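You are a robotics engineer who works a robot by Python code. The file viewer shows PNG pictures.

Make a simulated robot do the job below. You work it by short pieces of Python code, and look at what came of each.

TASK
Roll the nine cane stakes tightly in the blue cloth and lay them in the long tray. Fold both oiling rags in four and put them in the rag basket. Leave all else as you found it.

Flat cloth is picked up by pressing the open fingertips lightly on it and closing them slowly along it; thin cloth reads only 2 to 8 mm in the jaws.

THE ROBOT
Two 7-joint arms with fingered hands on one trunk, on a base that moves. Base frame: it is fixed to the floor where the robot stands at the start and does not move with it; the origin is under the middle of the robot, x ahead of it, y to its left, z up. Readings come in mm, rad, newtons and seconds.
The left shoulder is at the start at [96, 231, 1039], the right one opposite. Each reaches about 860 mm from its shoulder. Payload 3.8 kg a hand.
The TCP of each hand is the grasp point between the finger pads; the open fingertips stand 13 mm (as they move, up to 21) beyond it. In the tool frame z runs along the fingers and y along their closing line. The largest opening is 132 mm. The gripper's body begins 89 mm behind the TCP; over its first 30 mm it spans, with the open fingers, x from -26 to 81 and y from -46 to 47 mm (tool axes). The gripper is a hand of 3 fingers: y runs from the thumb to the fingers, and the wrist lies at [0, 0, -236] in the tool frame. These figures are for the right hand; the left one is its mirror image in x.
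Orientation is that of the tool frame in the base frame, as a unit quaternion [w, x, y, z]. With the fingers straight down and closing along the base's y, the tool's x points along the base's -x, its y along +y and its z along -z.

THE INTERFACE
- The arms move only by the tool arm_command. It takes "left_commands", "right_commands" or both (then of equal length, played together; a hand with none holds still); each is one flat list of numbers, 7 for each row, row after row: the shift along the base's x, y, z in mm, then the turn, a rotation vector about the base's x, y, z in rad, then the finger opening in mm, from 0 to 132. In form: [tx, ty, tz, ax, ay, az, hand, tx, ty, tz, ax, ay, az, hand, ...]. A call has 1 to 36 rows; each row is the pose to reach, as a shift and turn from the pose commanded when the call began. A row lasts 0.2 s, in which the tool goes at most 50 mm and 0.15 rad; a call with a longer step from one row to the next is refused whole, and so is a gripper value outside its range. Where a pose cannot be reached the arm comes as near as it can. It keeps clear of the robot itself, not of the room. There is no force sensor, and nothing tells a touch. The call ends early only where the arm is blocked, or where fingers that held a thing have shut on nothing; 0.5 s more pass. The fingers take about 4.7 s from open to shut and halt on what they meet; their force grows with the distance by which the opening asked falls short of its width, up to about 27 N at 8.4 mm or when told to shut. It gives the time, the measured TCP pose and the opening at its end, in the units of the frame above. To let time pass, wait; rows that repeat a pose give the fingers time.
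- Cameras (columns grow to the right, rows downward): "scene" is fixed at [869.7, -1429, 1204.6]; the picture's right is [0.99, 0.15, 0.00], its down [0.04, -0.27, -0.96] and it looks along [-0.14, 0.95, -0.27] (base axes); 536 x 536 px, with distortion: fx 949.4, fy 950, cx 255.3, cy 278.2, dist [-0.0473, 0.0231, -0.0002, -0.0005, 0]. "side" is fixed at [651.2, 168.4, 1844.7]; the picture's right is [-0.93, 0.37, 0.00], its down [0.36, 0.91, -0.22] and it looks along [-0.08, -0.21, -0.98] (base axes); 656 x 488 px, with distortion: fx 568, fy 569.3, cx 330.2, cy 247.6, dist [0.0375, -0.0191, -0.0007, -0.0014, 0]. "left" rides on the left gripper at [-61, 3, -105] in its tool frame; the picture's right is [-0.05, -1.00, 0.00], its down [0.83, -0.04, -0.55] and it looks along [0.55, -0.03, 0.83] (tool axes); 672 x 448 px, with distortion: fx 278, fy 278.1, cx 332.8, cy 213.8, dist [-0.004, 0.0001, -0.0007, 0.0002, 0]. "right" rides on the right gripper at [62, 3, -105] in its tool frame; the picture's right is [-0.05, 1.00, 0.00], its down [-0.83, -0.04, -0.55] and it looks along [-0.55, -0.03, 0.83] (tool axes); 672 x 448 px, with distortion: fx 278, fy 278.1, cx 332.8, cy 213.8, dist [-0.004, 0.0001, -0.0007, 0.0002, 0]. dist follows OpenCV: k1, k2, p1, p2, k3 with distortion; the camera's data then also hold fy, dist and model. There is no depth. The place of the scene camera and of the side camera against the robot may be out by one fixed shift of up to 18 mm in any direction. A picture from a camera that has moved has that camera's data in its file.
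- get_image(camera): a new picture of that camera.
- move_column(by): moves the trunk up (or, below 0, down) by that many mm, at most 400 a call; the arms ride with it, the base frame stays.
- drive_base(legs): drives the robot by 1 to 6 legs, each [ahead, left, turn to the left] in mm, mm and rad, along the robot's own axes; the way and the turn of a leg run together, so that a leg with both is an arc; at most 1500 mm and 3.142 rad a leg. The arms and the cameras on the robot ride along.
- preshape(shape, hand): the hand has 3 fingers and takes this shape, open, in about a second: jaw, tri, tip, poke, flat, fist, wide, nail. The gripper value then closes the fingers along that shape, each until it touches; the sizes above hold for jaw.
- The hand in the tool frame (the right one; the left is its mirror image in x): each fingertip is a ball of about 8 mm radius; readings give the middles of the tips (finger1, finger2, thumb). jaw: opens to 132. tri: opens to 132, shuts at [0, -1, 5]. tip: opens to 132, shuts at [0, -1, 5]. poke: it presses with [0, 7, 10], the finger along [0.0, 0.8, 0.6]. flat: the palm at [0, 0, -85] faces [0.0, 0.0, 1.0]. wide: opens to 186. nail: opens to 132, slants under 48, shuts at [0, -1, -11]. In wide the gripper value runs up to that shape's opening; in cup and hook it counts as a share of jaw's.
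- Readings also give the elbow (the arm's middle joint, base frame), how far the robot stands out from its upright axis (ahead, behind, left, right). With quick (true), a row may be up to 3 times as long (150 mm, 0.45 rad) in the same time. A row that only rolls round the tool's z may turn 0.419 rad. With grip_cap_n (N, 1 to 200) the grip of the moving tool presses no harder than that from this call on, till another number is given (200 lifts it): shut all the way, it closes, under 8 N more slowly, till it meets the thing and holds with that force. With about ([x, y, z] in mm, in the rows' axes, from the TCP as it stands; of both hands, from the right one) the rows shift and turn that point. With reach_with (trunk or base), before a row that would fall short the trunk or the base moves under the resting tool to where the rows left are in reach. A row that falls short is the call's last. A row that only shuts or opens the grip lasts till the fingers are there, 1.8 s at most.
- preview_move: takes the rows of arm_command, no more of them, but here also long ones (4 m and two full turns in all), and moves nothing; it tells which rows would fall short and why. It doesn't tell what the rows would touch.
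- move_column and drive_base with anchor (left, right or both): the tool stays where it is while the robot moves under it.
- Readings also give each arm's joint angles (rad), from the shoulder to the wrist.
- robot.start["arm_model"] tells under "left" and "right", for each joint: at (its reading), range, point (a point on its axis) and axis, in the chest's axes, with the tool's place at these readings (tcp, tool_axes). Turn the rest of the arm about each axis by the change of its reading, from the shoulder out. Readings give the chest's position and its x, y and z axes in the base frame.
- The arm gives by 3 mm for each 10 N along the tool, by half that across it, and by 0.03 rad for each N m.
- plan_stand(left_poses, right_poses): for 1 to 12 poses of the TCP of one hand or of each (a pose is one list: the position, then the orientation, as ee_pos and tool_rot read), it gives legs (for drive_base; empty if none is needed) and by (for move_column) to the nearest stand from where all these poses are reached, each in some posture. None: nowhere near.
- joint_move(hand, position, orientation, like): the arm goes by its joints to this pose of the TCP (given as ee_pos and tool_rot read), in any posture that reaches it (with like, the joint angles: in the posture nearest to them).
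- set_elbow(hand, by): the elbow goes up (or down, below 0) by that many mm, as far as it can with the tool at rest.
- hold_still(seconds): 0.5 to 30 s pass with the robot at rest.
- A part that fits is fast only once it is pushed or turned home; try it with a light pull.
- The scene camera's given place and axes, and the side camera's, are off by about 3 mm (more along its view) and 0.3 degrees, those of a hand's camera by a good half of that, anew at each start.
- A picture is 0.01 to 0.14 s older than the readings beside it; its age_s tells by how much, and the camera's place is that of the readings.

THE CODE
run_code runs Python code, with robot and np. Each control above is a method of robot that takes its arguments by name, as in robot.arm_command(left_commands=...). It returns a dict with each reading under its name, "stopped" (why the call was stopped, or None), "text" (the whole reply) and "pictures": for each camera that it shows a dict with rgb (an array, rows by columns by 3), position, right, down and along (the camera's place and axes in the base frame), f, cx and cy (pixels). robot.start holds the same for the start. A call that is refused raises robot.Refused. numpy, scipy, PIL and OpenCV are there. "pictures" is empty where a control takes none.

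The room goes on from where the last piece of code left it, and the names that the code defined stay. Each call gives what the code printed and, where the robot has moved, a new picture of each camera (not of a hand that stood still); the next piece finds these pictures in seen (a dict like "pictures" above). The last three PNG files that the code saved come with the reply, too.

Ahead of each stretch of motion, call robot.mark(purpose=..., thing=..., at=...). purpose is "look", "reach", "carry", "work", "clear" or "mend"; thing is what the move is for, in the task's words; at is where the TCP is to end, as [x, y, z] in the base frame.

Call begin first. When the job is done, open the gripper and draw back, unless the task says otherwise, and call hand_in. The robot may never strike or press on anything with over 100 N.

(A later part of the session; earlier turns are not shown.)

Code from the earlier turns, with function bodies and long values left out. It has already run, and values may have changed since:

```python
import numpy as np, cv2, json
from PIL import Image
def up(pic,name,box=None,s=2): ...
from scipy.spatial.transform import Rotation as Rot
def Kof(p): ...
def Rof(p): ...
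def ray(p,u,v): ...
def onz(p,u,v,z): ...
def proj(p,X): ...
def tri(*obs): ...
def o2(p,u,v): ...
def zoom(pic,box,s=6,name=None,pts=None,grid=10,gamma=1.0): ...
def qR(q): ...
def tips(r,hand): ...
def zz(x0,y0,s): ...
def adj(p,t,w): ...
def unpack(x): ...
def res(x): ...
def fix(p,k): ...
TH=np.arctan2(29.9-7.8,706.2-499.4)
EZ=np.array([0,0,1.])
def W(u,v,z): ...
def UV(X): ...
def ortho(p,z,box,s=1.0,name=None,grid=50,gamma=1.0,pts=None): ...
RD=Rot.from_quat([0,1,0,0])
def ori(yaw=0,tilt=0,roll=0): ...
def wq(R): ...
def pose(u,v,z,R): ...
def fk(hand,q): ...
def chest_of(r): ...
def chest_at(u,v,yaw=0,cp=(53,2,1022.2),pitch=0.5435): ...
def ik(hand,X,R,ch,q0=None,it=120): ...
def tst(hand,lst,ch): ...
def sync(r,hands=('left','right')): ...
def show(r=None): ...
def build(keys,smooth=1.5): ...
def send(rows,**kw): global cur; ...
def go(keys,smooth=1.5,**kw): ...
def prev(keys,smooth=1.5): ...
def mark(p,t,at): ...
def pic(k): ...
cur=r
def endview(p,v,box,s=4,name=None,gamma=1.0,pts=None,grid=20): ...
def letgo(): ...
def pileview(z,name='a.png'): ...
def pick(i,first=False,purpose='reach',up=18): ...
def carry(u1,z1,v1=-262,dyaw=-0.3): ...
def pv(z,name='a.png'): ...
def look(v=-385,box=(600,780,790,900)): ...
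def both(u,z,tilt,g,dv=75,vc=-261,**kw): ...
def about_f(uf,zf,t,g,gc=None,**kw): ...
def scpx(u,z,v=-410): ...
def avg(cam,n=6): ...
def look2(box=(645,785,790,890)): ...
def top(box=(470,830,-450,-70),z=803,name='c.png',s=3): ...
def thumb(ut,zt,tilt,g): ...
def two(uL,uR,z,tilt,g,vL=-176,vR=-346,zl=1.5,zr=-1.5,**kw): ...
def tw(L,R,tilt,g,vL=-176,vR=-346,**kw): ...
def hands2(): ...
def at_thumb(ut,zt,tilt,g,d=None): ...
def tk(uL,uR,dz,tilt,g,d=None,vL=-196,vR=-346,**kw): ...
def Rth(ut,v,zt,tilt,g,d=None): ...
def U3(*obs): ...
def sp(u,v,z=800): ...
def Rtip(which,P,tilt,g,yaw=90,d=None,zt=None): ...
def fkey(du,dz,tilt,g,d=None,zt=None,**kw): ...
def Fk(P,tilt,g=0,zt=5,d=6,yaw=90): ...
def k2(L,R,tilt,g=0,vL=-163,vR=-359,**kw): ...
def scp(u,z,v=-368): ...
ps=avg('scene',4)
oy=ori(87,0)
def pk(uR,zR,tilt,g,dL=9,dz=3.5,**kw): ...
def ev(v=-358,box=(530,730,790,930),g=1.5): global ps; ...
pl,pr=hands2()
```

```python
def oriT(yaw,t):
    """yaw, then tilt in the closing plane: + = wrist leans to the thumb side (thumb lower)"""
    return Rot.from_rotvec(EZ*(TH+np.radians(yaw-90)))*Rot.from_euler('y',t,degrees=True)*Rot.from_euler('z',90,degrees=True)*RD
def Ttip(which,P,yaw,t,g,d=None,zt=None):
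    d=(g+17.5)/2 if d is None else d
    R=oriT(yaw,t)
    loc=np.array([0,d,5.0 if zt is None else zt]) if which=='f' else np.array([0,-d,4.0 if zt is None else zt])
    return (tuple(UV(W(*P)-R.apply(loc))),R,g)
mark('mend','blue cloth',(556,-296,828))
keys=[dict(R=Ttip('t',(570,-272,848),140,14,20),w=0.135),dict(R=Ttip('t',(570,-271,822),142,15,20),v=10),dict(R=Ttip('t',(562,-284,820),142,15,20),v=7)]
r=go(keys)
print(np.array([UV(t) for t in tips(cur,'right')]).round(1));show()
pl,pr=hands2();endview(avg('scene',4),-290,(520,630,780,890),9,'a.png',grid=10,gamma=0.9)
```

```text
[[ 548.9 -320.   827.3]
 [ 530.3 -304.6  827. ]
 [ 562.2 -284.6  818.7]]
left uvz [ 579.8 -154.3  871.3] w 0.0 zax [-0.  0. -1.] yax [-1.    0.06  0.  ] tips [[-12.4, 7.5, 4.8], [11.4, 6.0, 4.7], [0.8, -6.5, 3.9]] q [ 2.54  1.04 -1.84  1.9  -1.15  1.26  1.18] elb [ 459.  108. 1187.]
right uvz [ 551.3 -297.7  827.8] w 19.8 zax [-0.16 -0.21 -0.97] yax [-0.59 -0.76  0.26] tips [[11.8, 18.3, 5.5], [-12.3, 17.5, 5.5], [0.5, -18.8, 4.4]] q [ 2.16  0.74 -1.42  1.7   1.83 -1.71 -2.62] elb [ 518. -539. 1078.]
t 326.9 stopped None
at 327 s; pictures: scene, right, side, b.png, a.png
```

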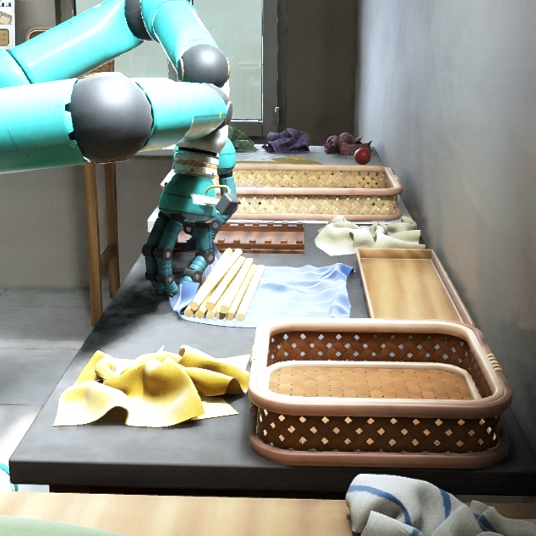

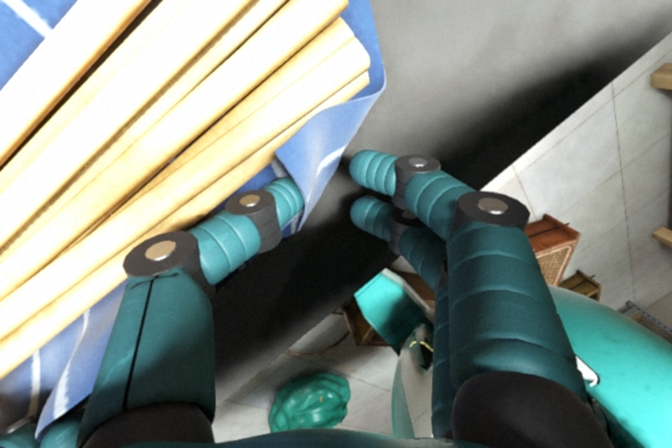

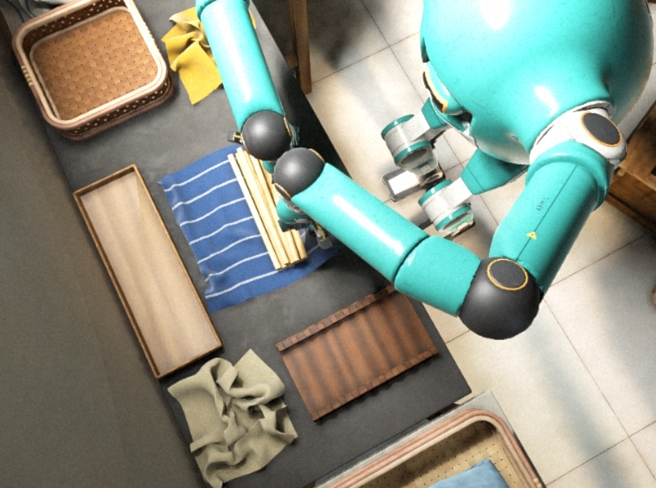

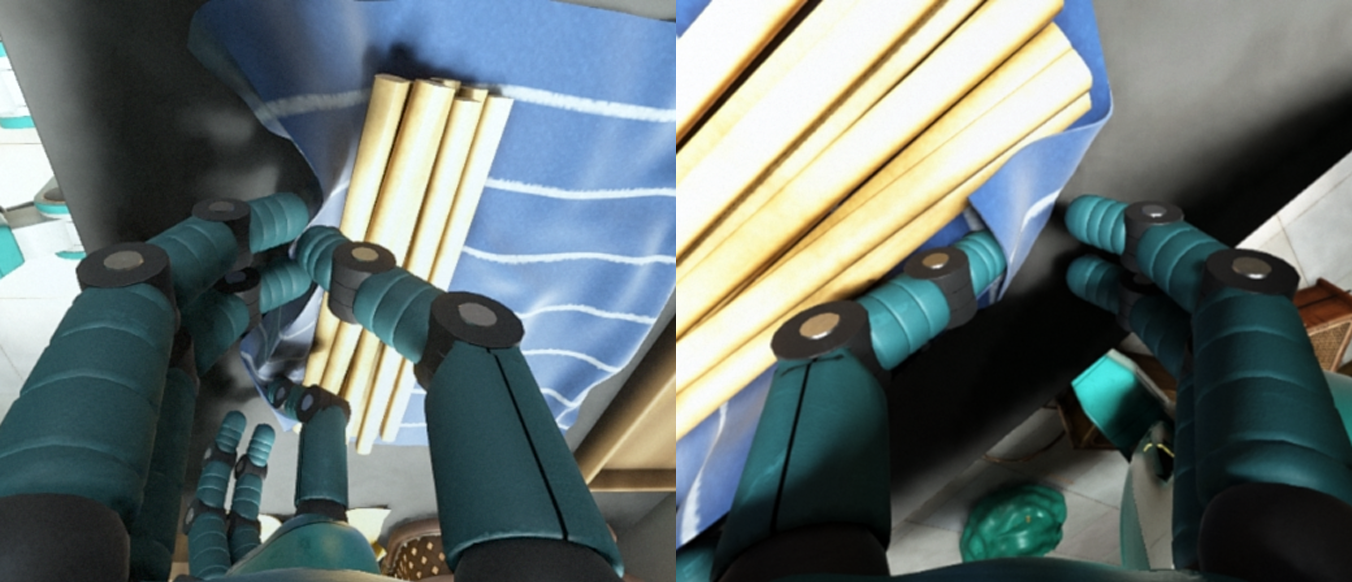

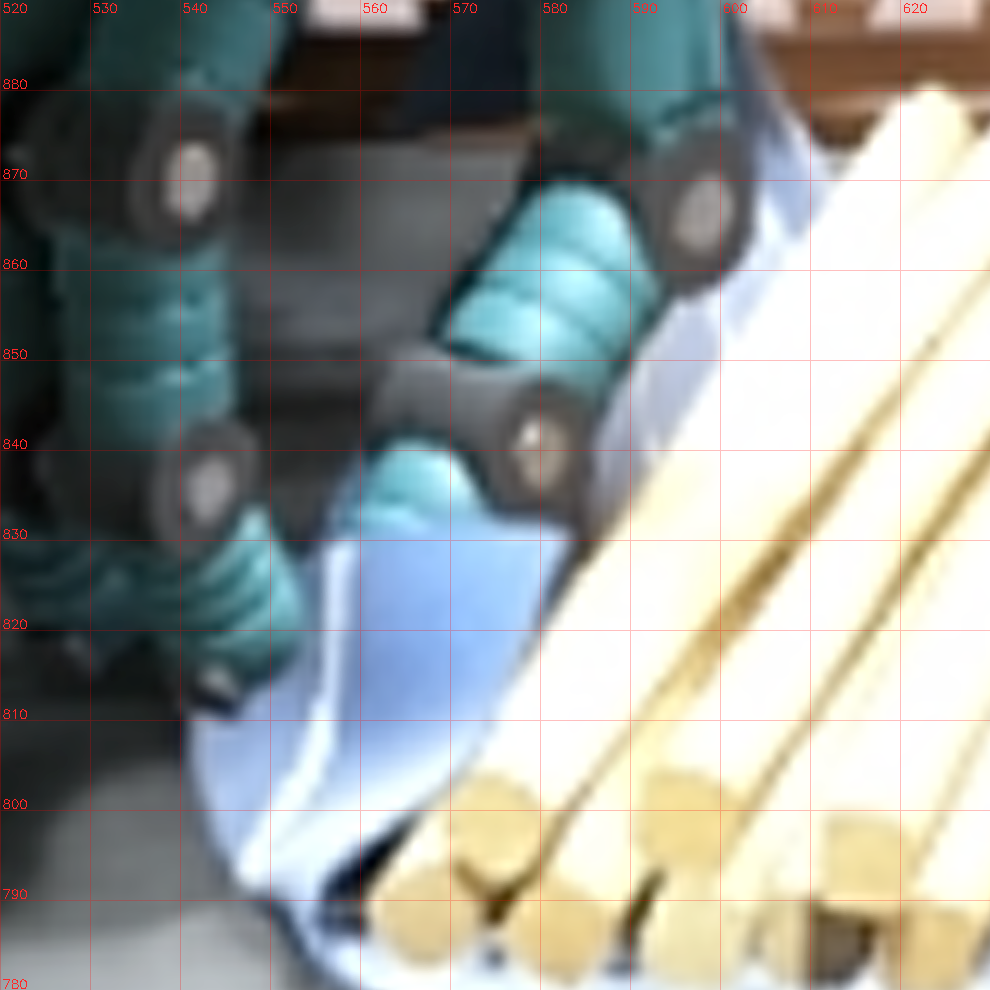

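```python
r=go([dict(R=Ttip('t',(560.5,-286,818.5),142,8,0,6,2.5),n=4.2),dict(R=Ttip('t',(560.5,-286,818.5),142,8,0,6,2.5),n=2.5)],grip_cap_n=16)
print(cur['right_fingertips'])
mark('work','blue cloth',(578,-245,872))
r=go([dict(R=((545,-312,836),ori(115,0),0),L=((579,-154,866),oy,0),v=12),dict(R=((552,-332,852),ori(92,0),0),L=((579,-154,866),oy,0),v=12),dict(R=((568,-334,872),oy,0),L=((580,-154,872),oy,0),v=8)])
show();pl,pr=hands2();ev()
```

```text
[[12.3, 6.3, 7.2], [-11.8, 3.3, 5.2], [0.1, -7.4, 5.1]]
left uvz [ 580.6 -155.2  871.8] w 0.0 zax [-0.  0. -1.] yax [-1.    0.06  0.  ] tips [[-12.4, 7.5, 4.8], [11.4, 6.0, 4.7], [0.8, -6.5, 3.9]] q [ 2.54  1.04 -1.84  1.89 -1.15  1.26  1.17] elb [ 460.  107. 1186.]
right uvz [ 567.7 -333.4  872.2] w 0.0 zax [-0.  0. -1.] yax [-1.    0.05  0.  ] tips [[12.5, 7.4, 6.8], [-12.4, 1.7, 4.4], [0.2, -6.1, 5.7]] q [ 2.18  1.03 -1.35  1.93  1.79 -1.56 -1.7 ] elb [ 486. -622. 1106.]
t 332.1 stopped None
at 332 s; pictures: scene, right, side, b.png, a.png
```

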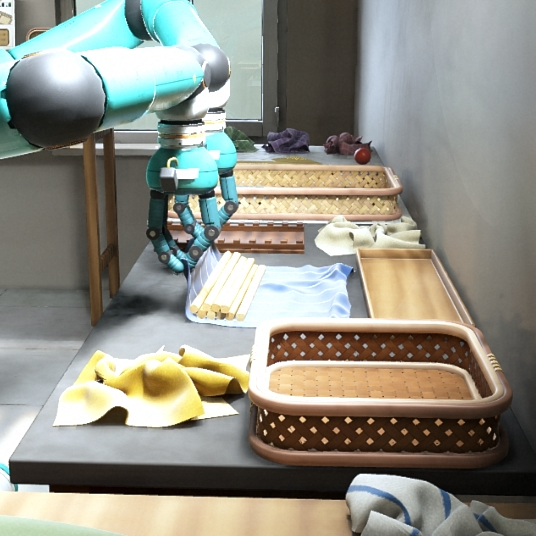

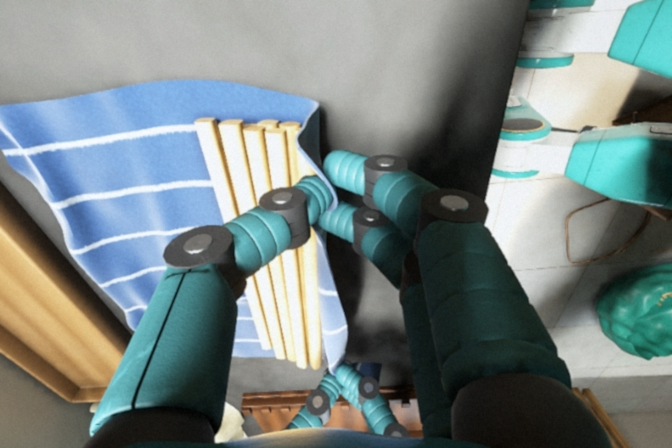

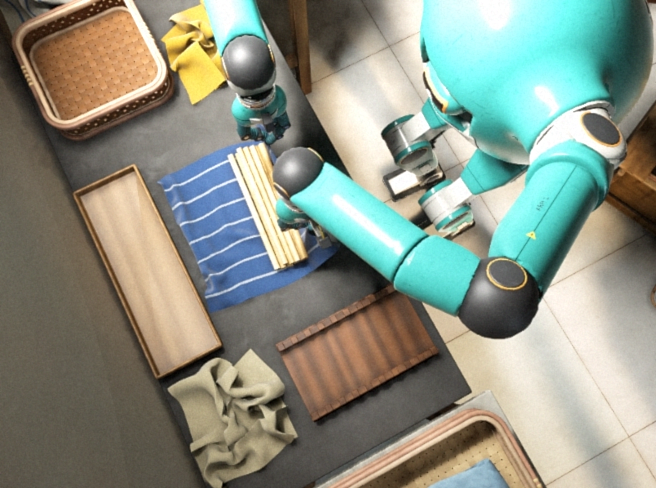

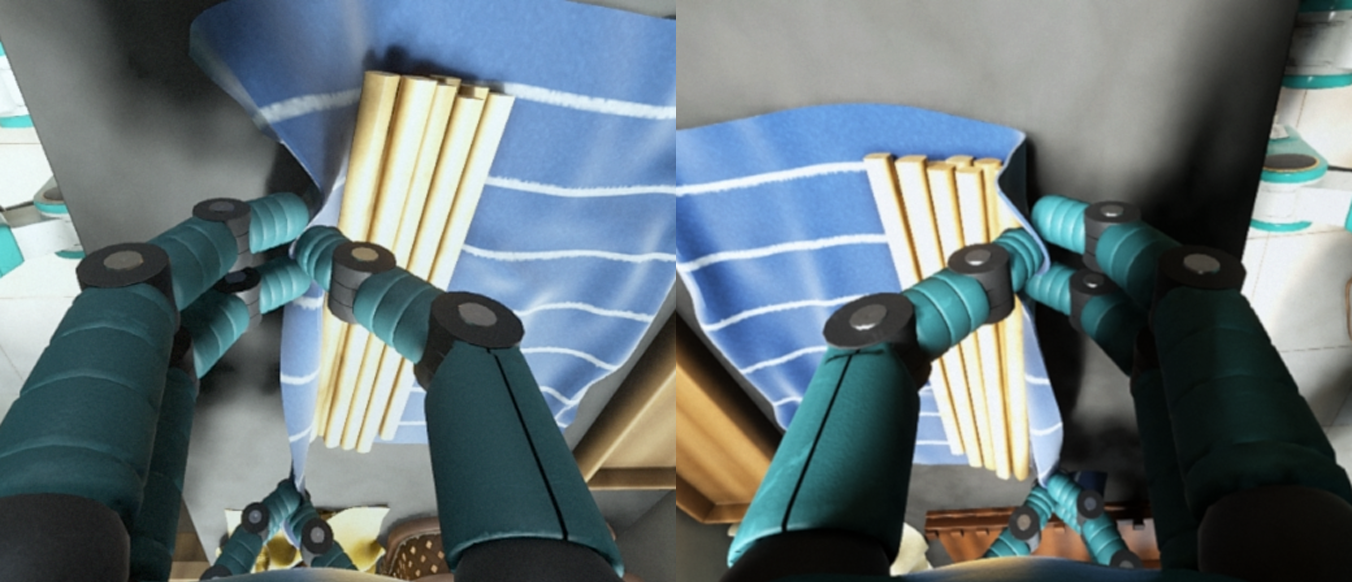

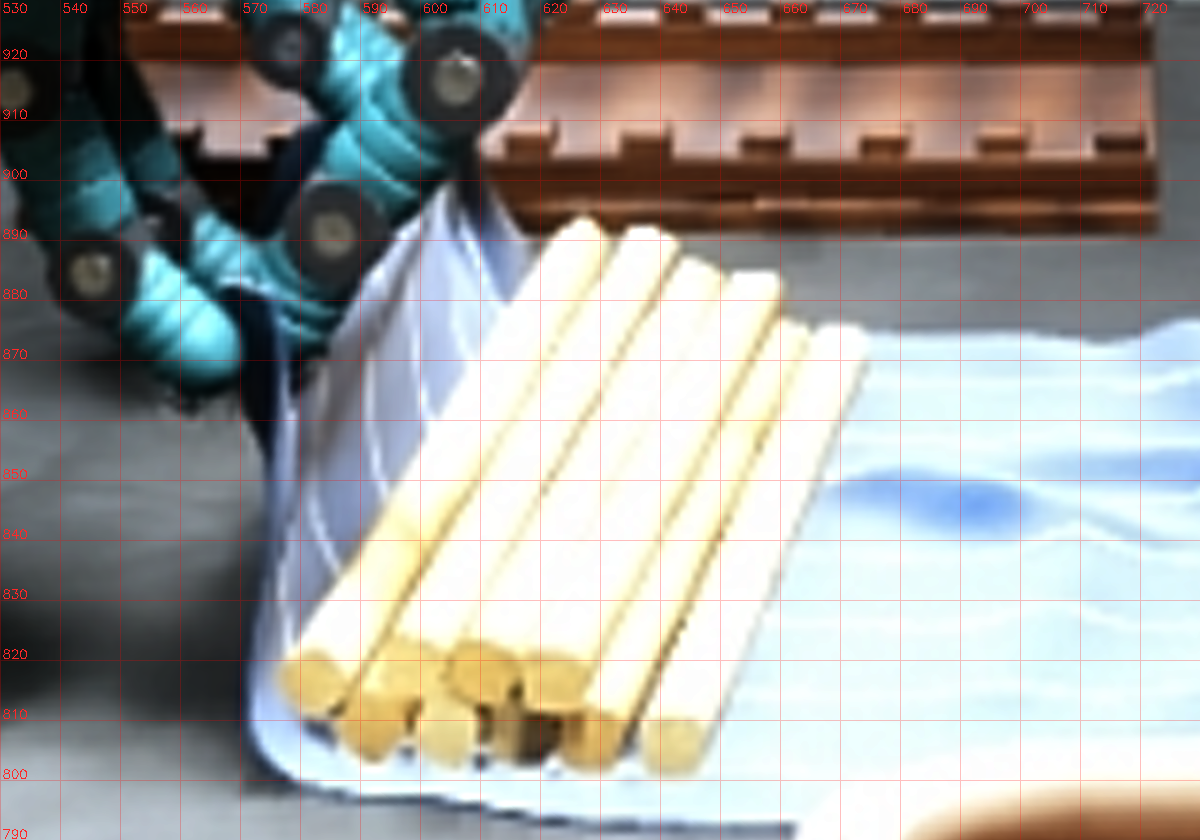

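```python
r=go([dict(R=((574,-335,896),oy,0),L=((586,-155,889),oy,0),v=7)])
show();pl,pr=hands2();ev()
```

```text
left uvz [ 586.4 -156.3  889. ] w 0.0 zax [-0.  0. -1.] yax [-1.    0.06  0.  ] tips [[-12.4, 7.5, 4.8], [11.4, 6.0, 4.7], [0.8, -6.5, 3.9]] q [ 2.58  1.03 -1.84  1.85 -1.11  1.29  1.14] elb [ 457.  104. 1195.]
right uvz [ 573.6 -334.5  896.1] w 0.0 zax [-0.  0. -1.] yax [-1.    0.05  0.  ] tips [[12.5, 7.4, 6.8], [-12.4, 1.7, 4.4], [0.2, -6.1, 5.7]] q [ 2.23  1.03 -1.34  1.89  1.84 -1.58 -1.73] elb [ 484. -620. 1119.]
t 333.8 stopped None
at 334 s; pictures: scene, right, left, side, b.png, a.png
```

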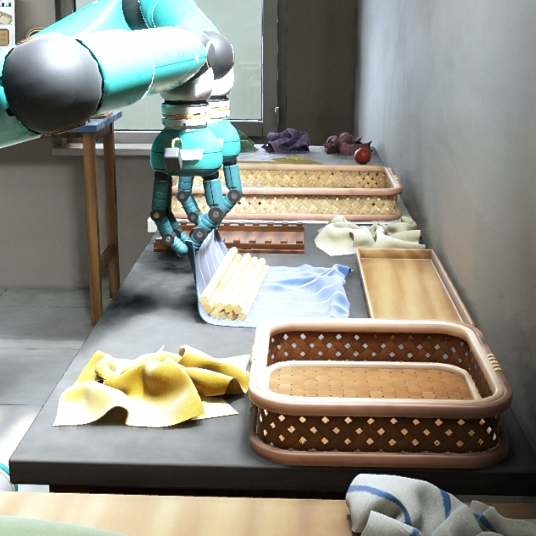

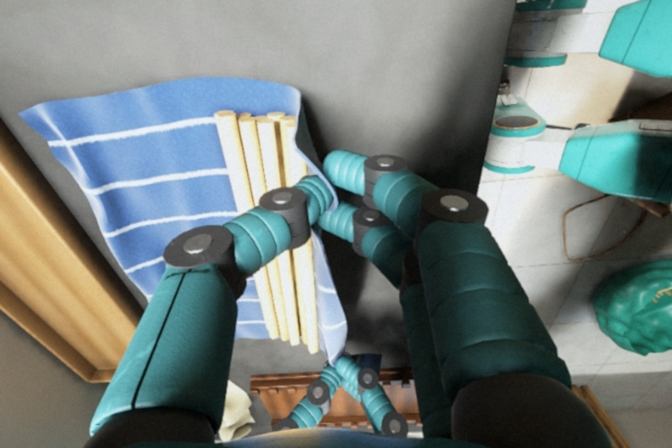

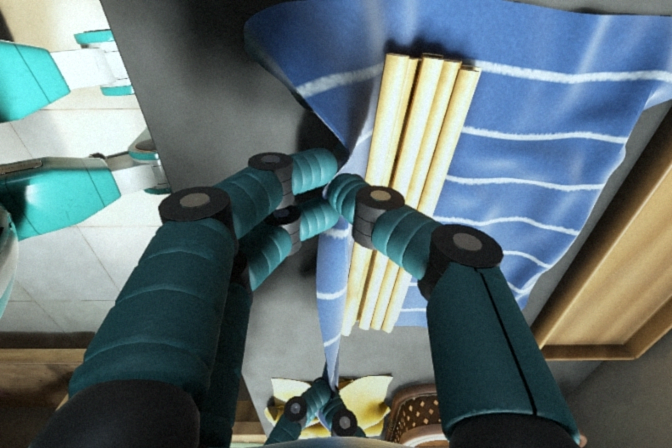

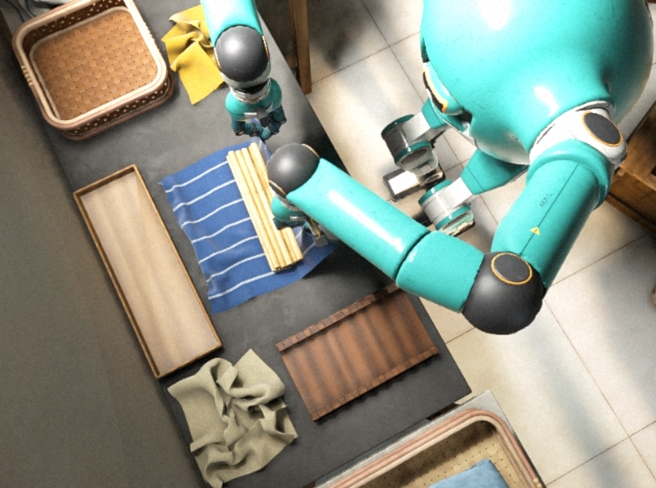

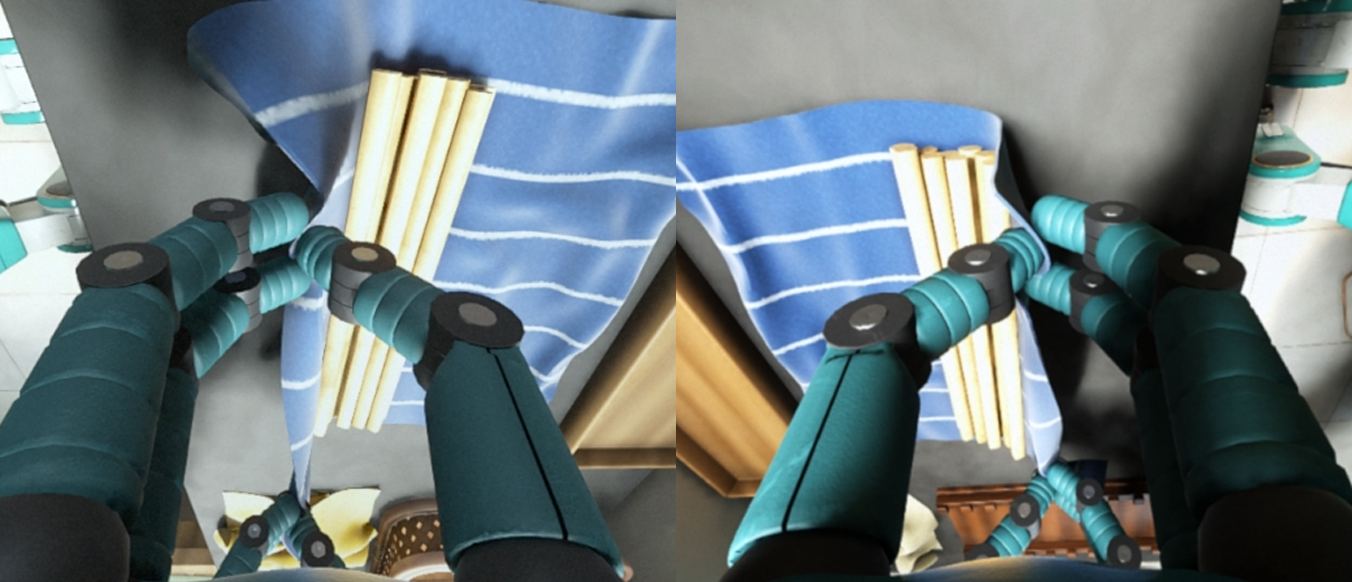

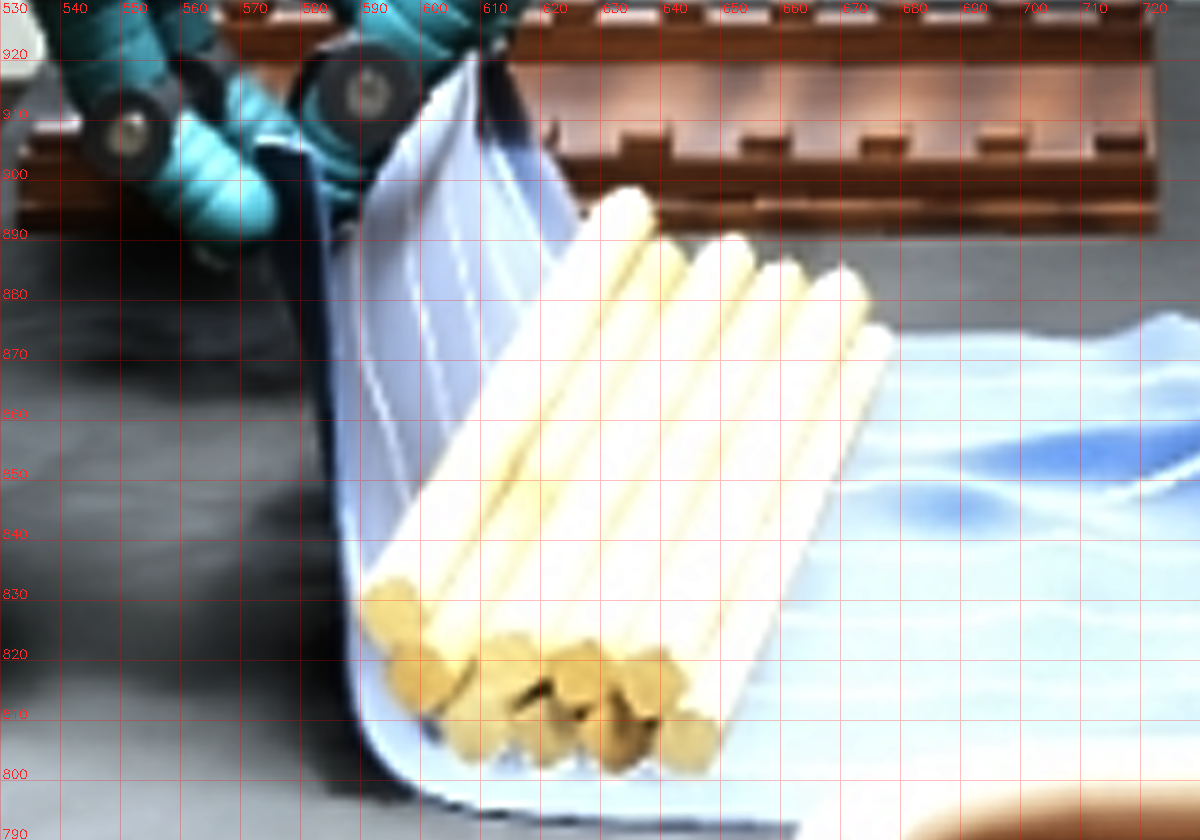

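```python
mark('work','blue cloth',(658,-248,832))
def ik2(R,L,tilt,g=0,ywL=87,**kw):
    return dict(R=((R[0],-335-0.05*(R[0]-574),R[1]),ori(87,tilt),g),L=((L[0],-156-0.05*(L[0]-586),L[1]),ori(ywL,tilt),g),**kw)
r=go([ik2((598,896),(610,890),4,ywL=62,v=10),ik2((622,886),(632,880),9,ywL=58,v=12),ik2((644,864),(652,858),14,ywL=66,v=12),ik2((654,842),(661,840),17,ywL=76,v=10),ik2((656,833),(663,835),18,ywL=80,v=5)])
show();pl,pr=hands2();ev(-362,(560,760,790,920),1.2)
```

```text
left uvz [ 663.9 -161.3  838.7] w 0.0 zax [-0.3  -0.   -0.95] yax [-0.94  0.17  0.3 ] tips [[-12.4, 7.5, 4.8], [11.4, 6.0, 4.7], [0.2, -5.0, 4.4]] q [ 2.32  0.74 -1.82  1.13 -0.92  1.57  0.59] elb [ 511.   28. 1117.]
right uvz [ 655.4 -338.6  833.3] w 0.0 zax [-0.31  0.   -0.95] yax [-0.95  0.05  0.31] tips [[12.5, 7.4, 6.8], [-12.4, 1.7, 4.4], [0.2, -6.1, 5.7]] q [ 2.11  0.77 -1.4   1.19  1.93 -1.74 -2.19] elb [ 517. -551. 1063.]
t 337.3 stopped None
at 338 s; pictures: scene, right, left, side, b.png, a.png
```

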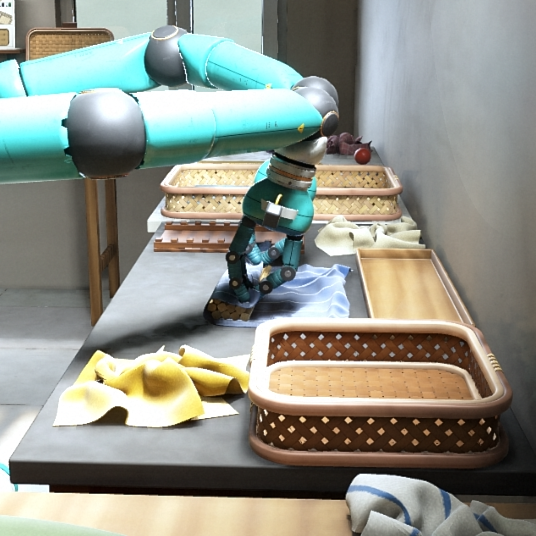

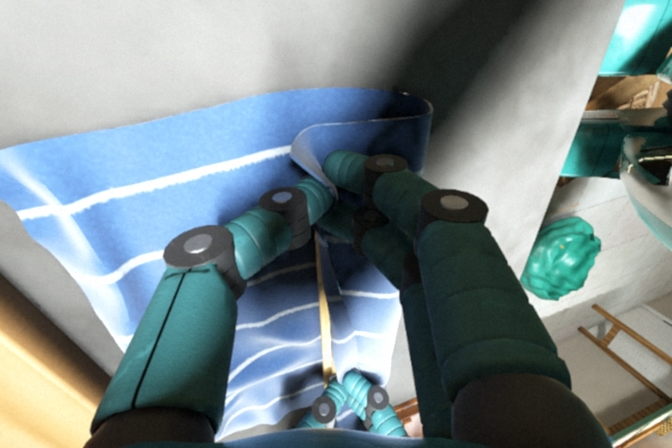

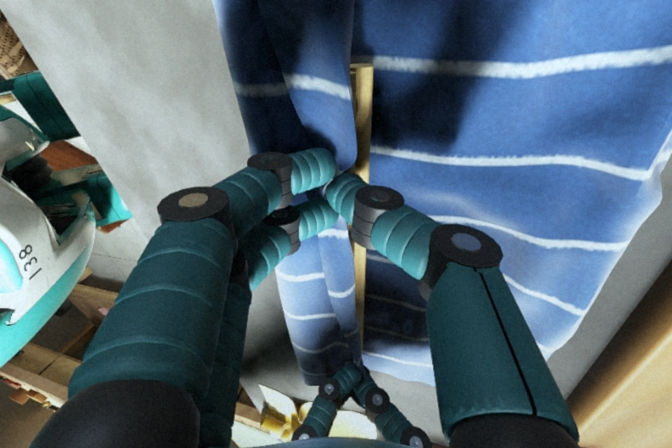

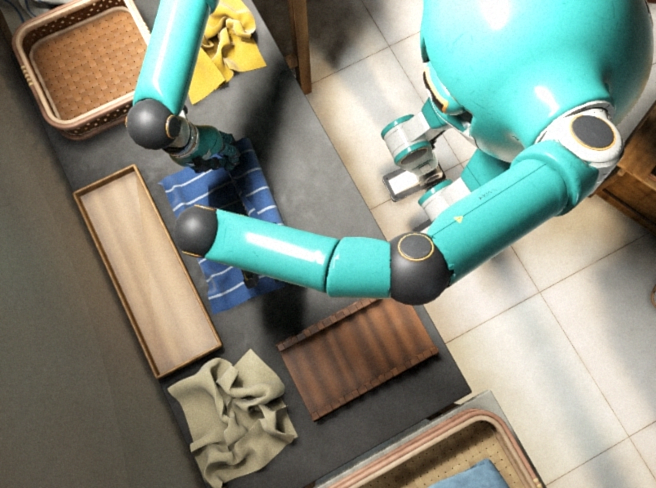

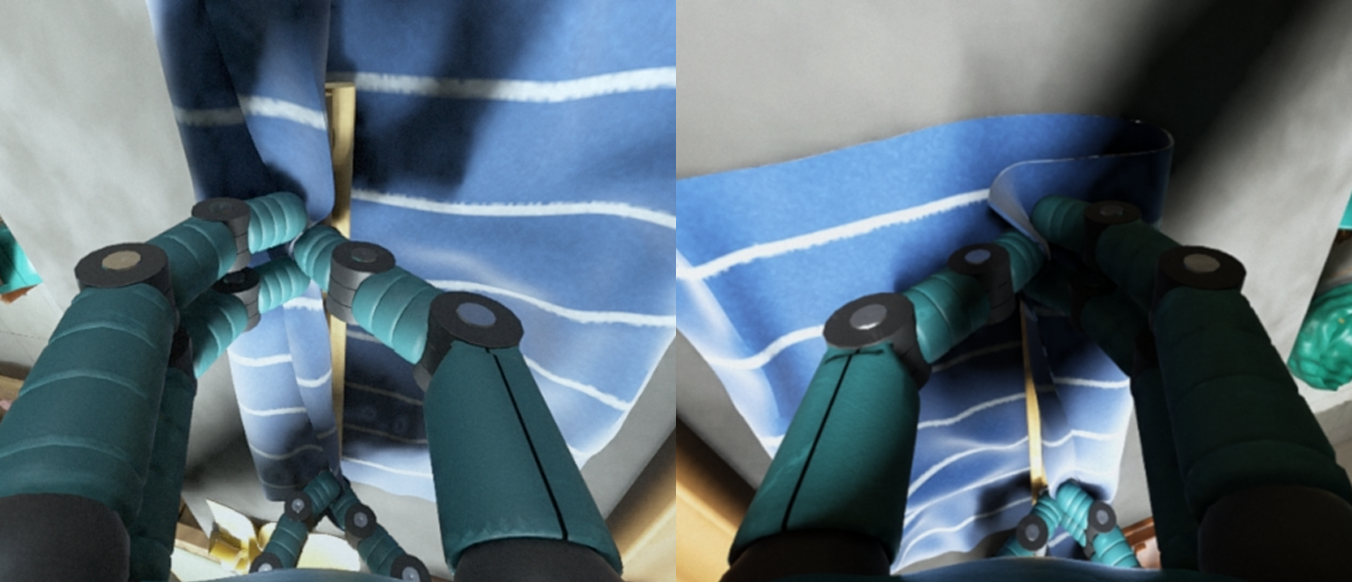

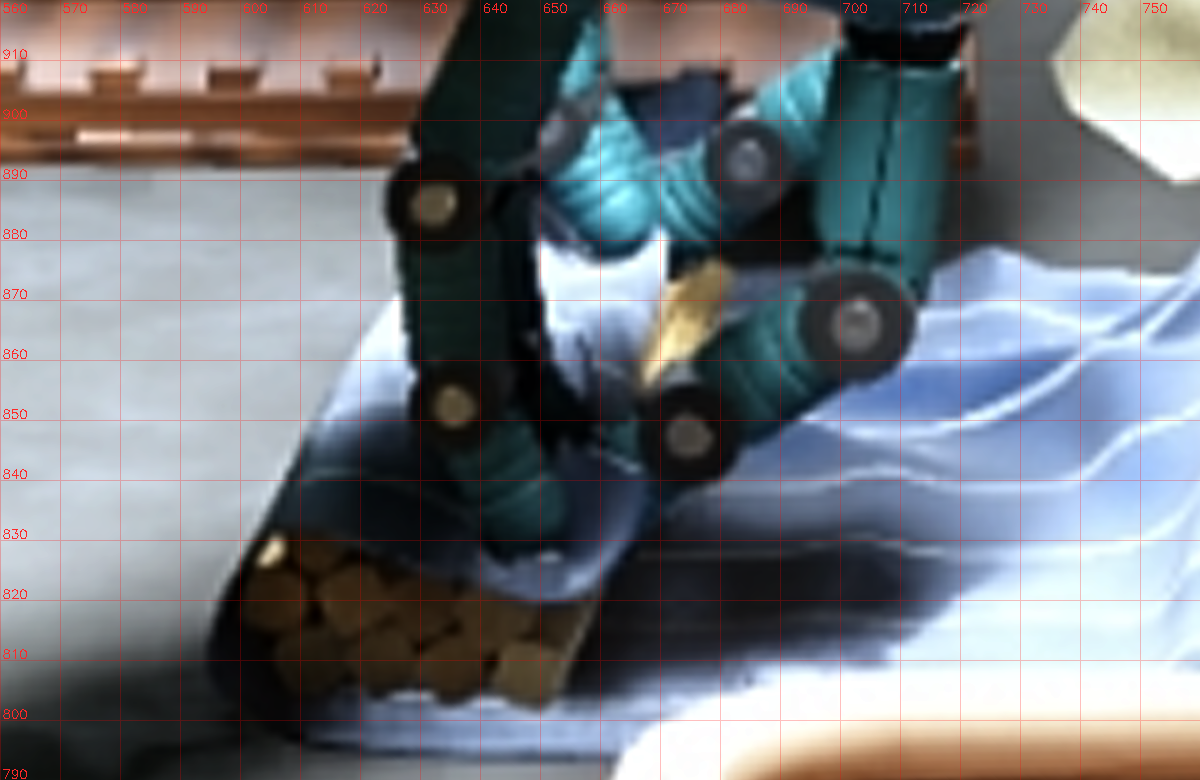

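```python
r=go([ik2((658,833),(665,839),18,ywL=82,n=1),ik2((663,828),(673,835),18,ywL=84,n=2)],smooth=1.0)
mark('clear','blue cloth',(740,-255,870))
r=go([ik2((671,825),(681,832),18,16,ywL=85,n=3),ik2((686,828),(696,834),16,22,ywL=87,n=2),ik2((696,858),(704,862),8,22,v=16)])
mark('reach','blue cloth',(755,-255,868))
r=go([dict(L=((756,-160,872),ori(90,0),22),R=((752,-345,868),ori(90,0),22),v=26)])
show();pl,pr=hands2();ev(-362,(560,800,790,920),1.2)
top((560,830,-430,-50),812,s=3)
```

```text
left uvz [ 756.9 -160.7  871.5] w 22.3 zax [ 0. -0. -1.] yax [-1.  0. -0.] tips [[-11.8, 18.6, 4.9], [12.2, 18.6, 5.3], [0.0, -19.8, 4.1]] q [ 2.39  0.68 -1.83  0.95 -1.06  1.45  0.68] elb [ 510.    6. 1130.]
right uvz [ 751.4 -344.3  868.3] w 22.0 zax [-0.  0. -1.] yax [-1.  0.  0.] tips [[13.1, 18.9, 5.1], [-12.3, 18.9, 5.0], [0.1, -19.3, 4.2]] q [ 2.2   0.73 -1.41  1.01  1.74 -1.62 -2.37] elb [ 518. -531. 1085.]
t 342.5 stopped None
at 342 s; pictures: scene, right, left, side, b.png, a.png, c.png
```

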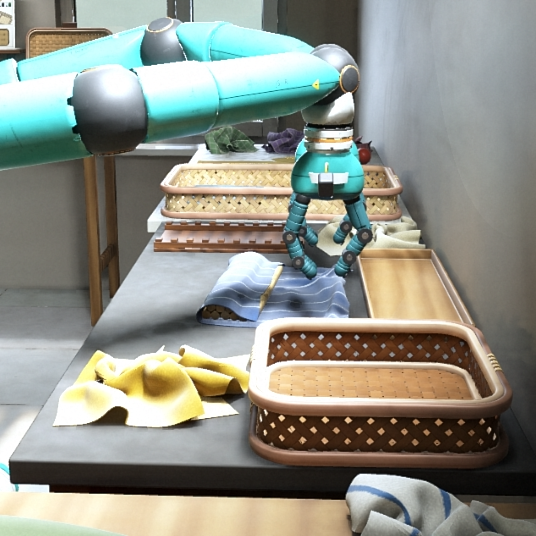

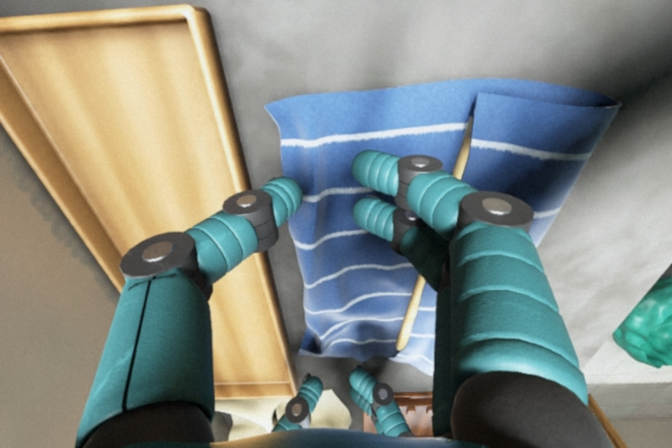

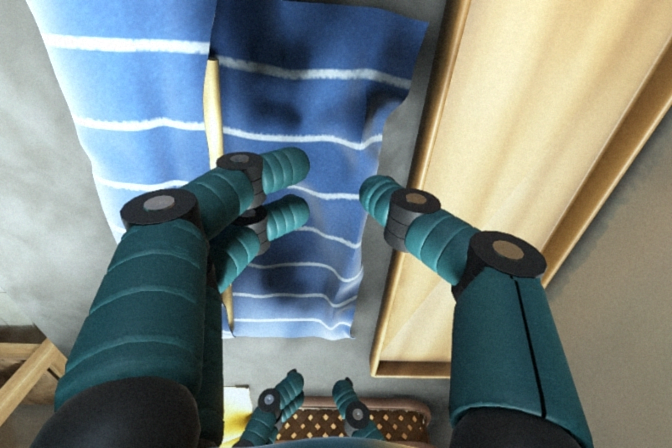

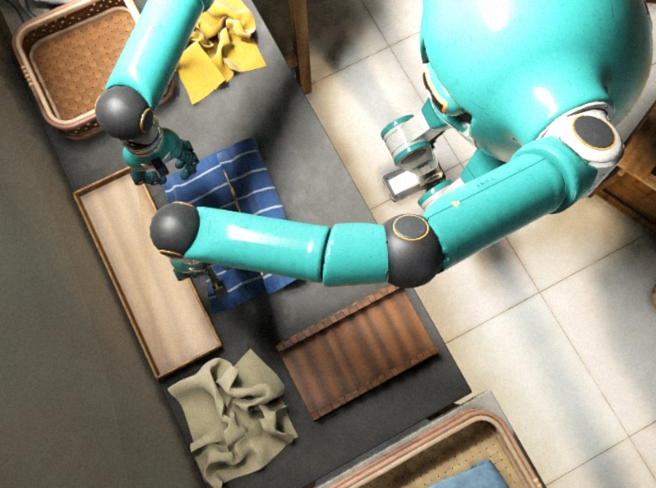

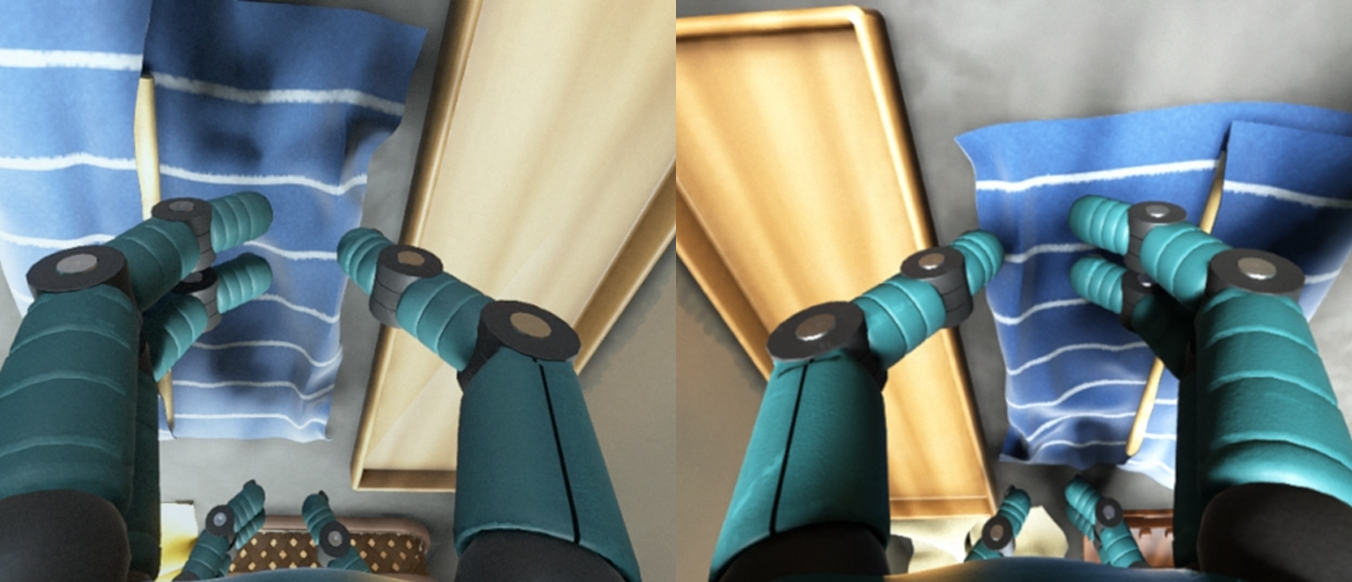

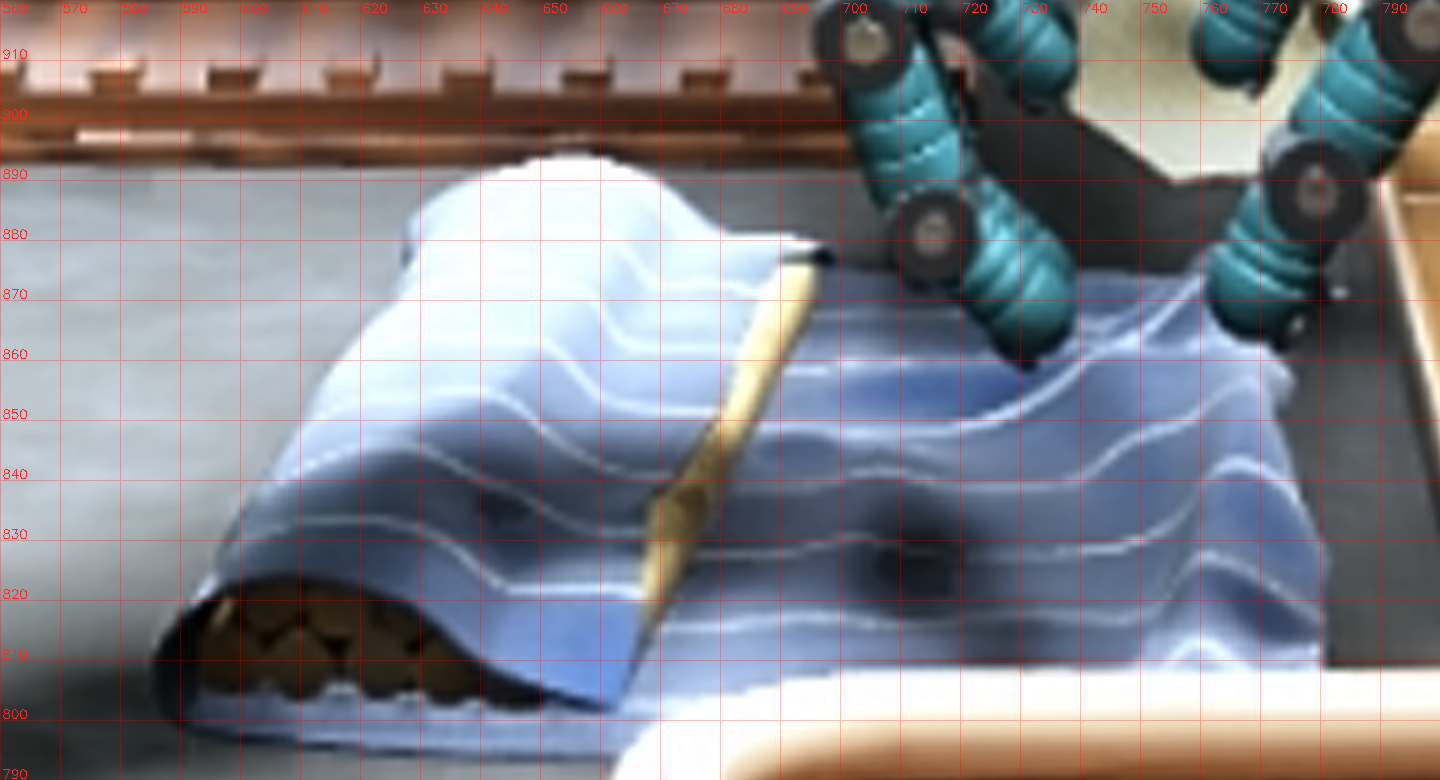

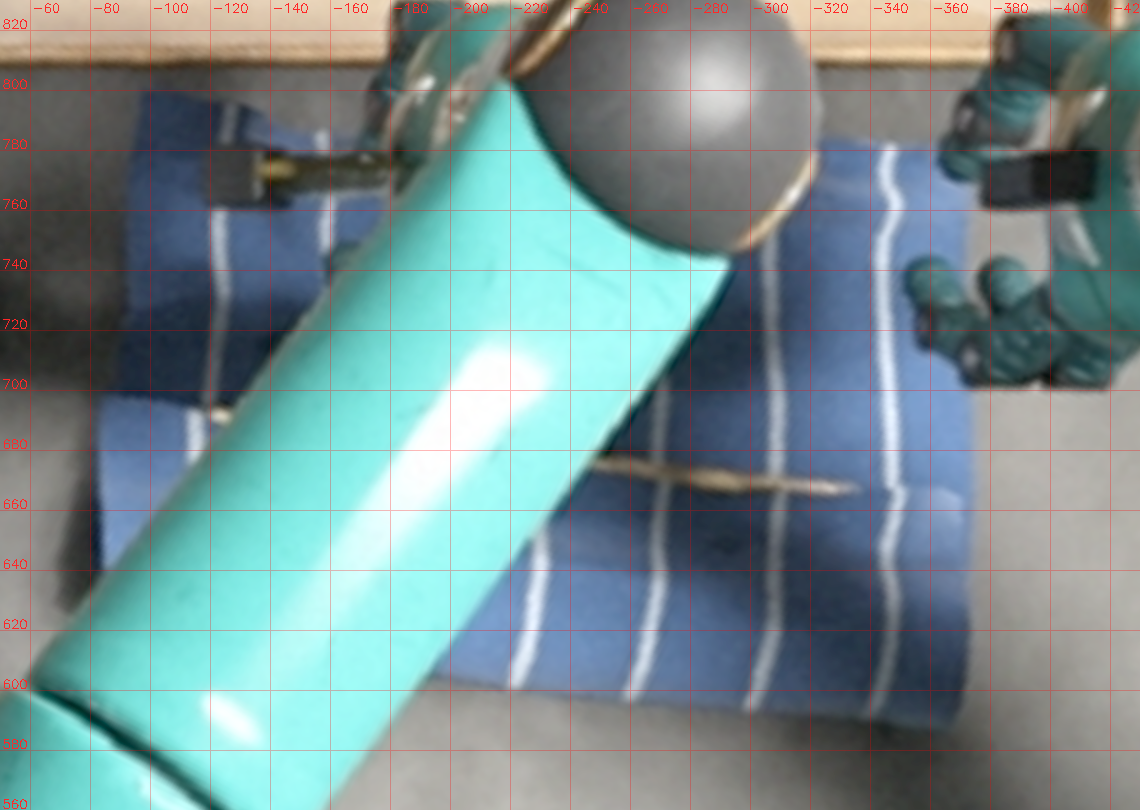

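```python
a=ortho(pl,805,(640,820,-400,-70),3.4,grid=10,gamma=0.7)
b=ortho(pr,802,(640,820,-400,-70),3.4,grid=10,gamma=1.0)
Image.fromarray(np.vstack([a,b])).save('a.png')
Image.fromarray(np.hstack([zoom(pl,(300,0,450,360),3.2,gamma=0.6,grid=20),zoom(pr,(240,40,390,400),3.2,gamma=0.9,grid=20)])).save('b.png')
print('s1',U3((pl,409,86),(pr,304,340)),'s2',U3((pl,382,137),(pr,304,314)),'s3',U3((pl,363,200),(pr,305,289)),'s4',U3((pl,362,246),(pr,301,247)))
print('s6',U3((pl,353,300),(pr,301,199)),'s7',U3((pl,352,323),(pr,281,142)))
```

```text
s1 (array([ 794.9, -123.8,  801.7]), [3.2, 3.2]) s2 (array([ 788.9, -157.4,  792.2]), [0.1, 0.1]) s3 (array([ 781.5, -203.6,  798.4]), [0.8, 0.8]) s4 (array([ 783.2, -251.2,  794. ]), [2.3, 2.3])
s6 (array([ 777.8, -306. ,  806.2]), [4.3, 4.3]) s7 (array([ 783.5, -346.7,  802.3]), [1.5, 1.5])
at 342 s; pictures: a.png, b.png
```

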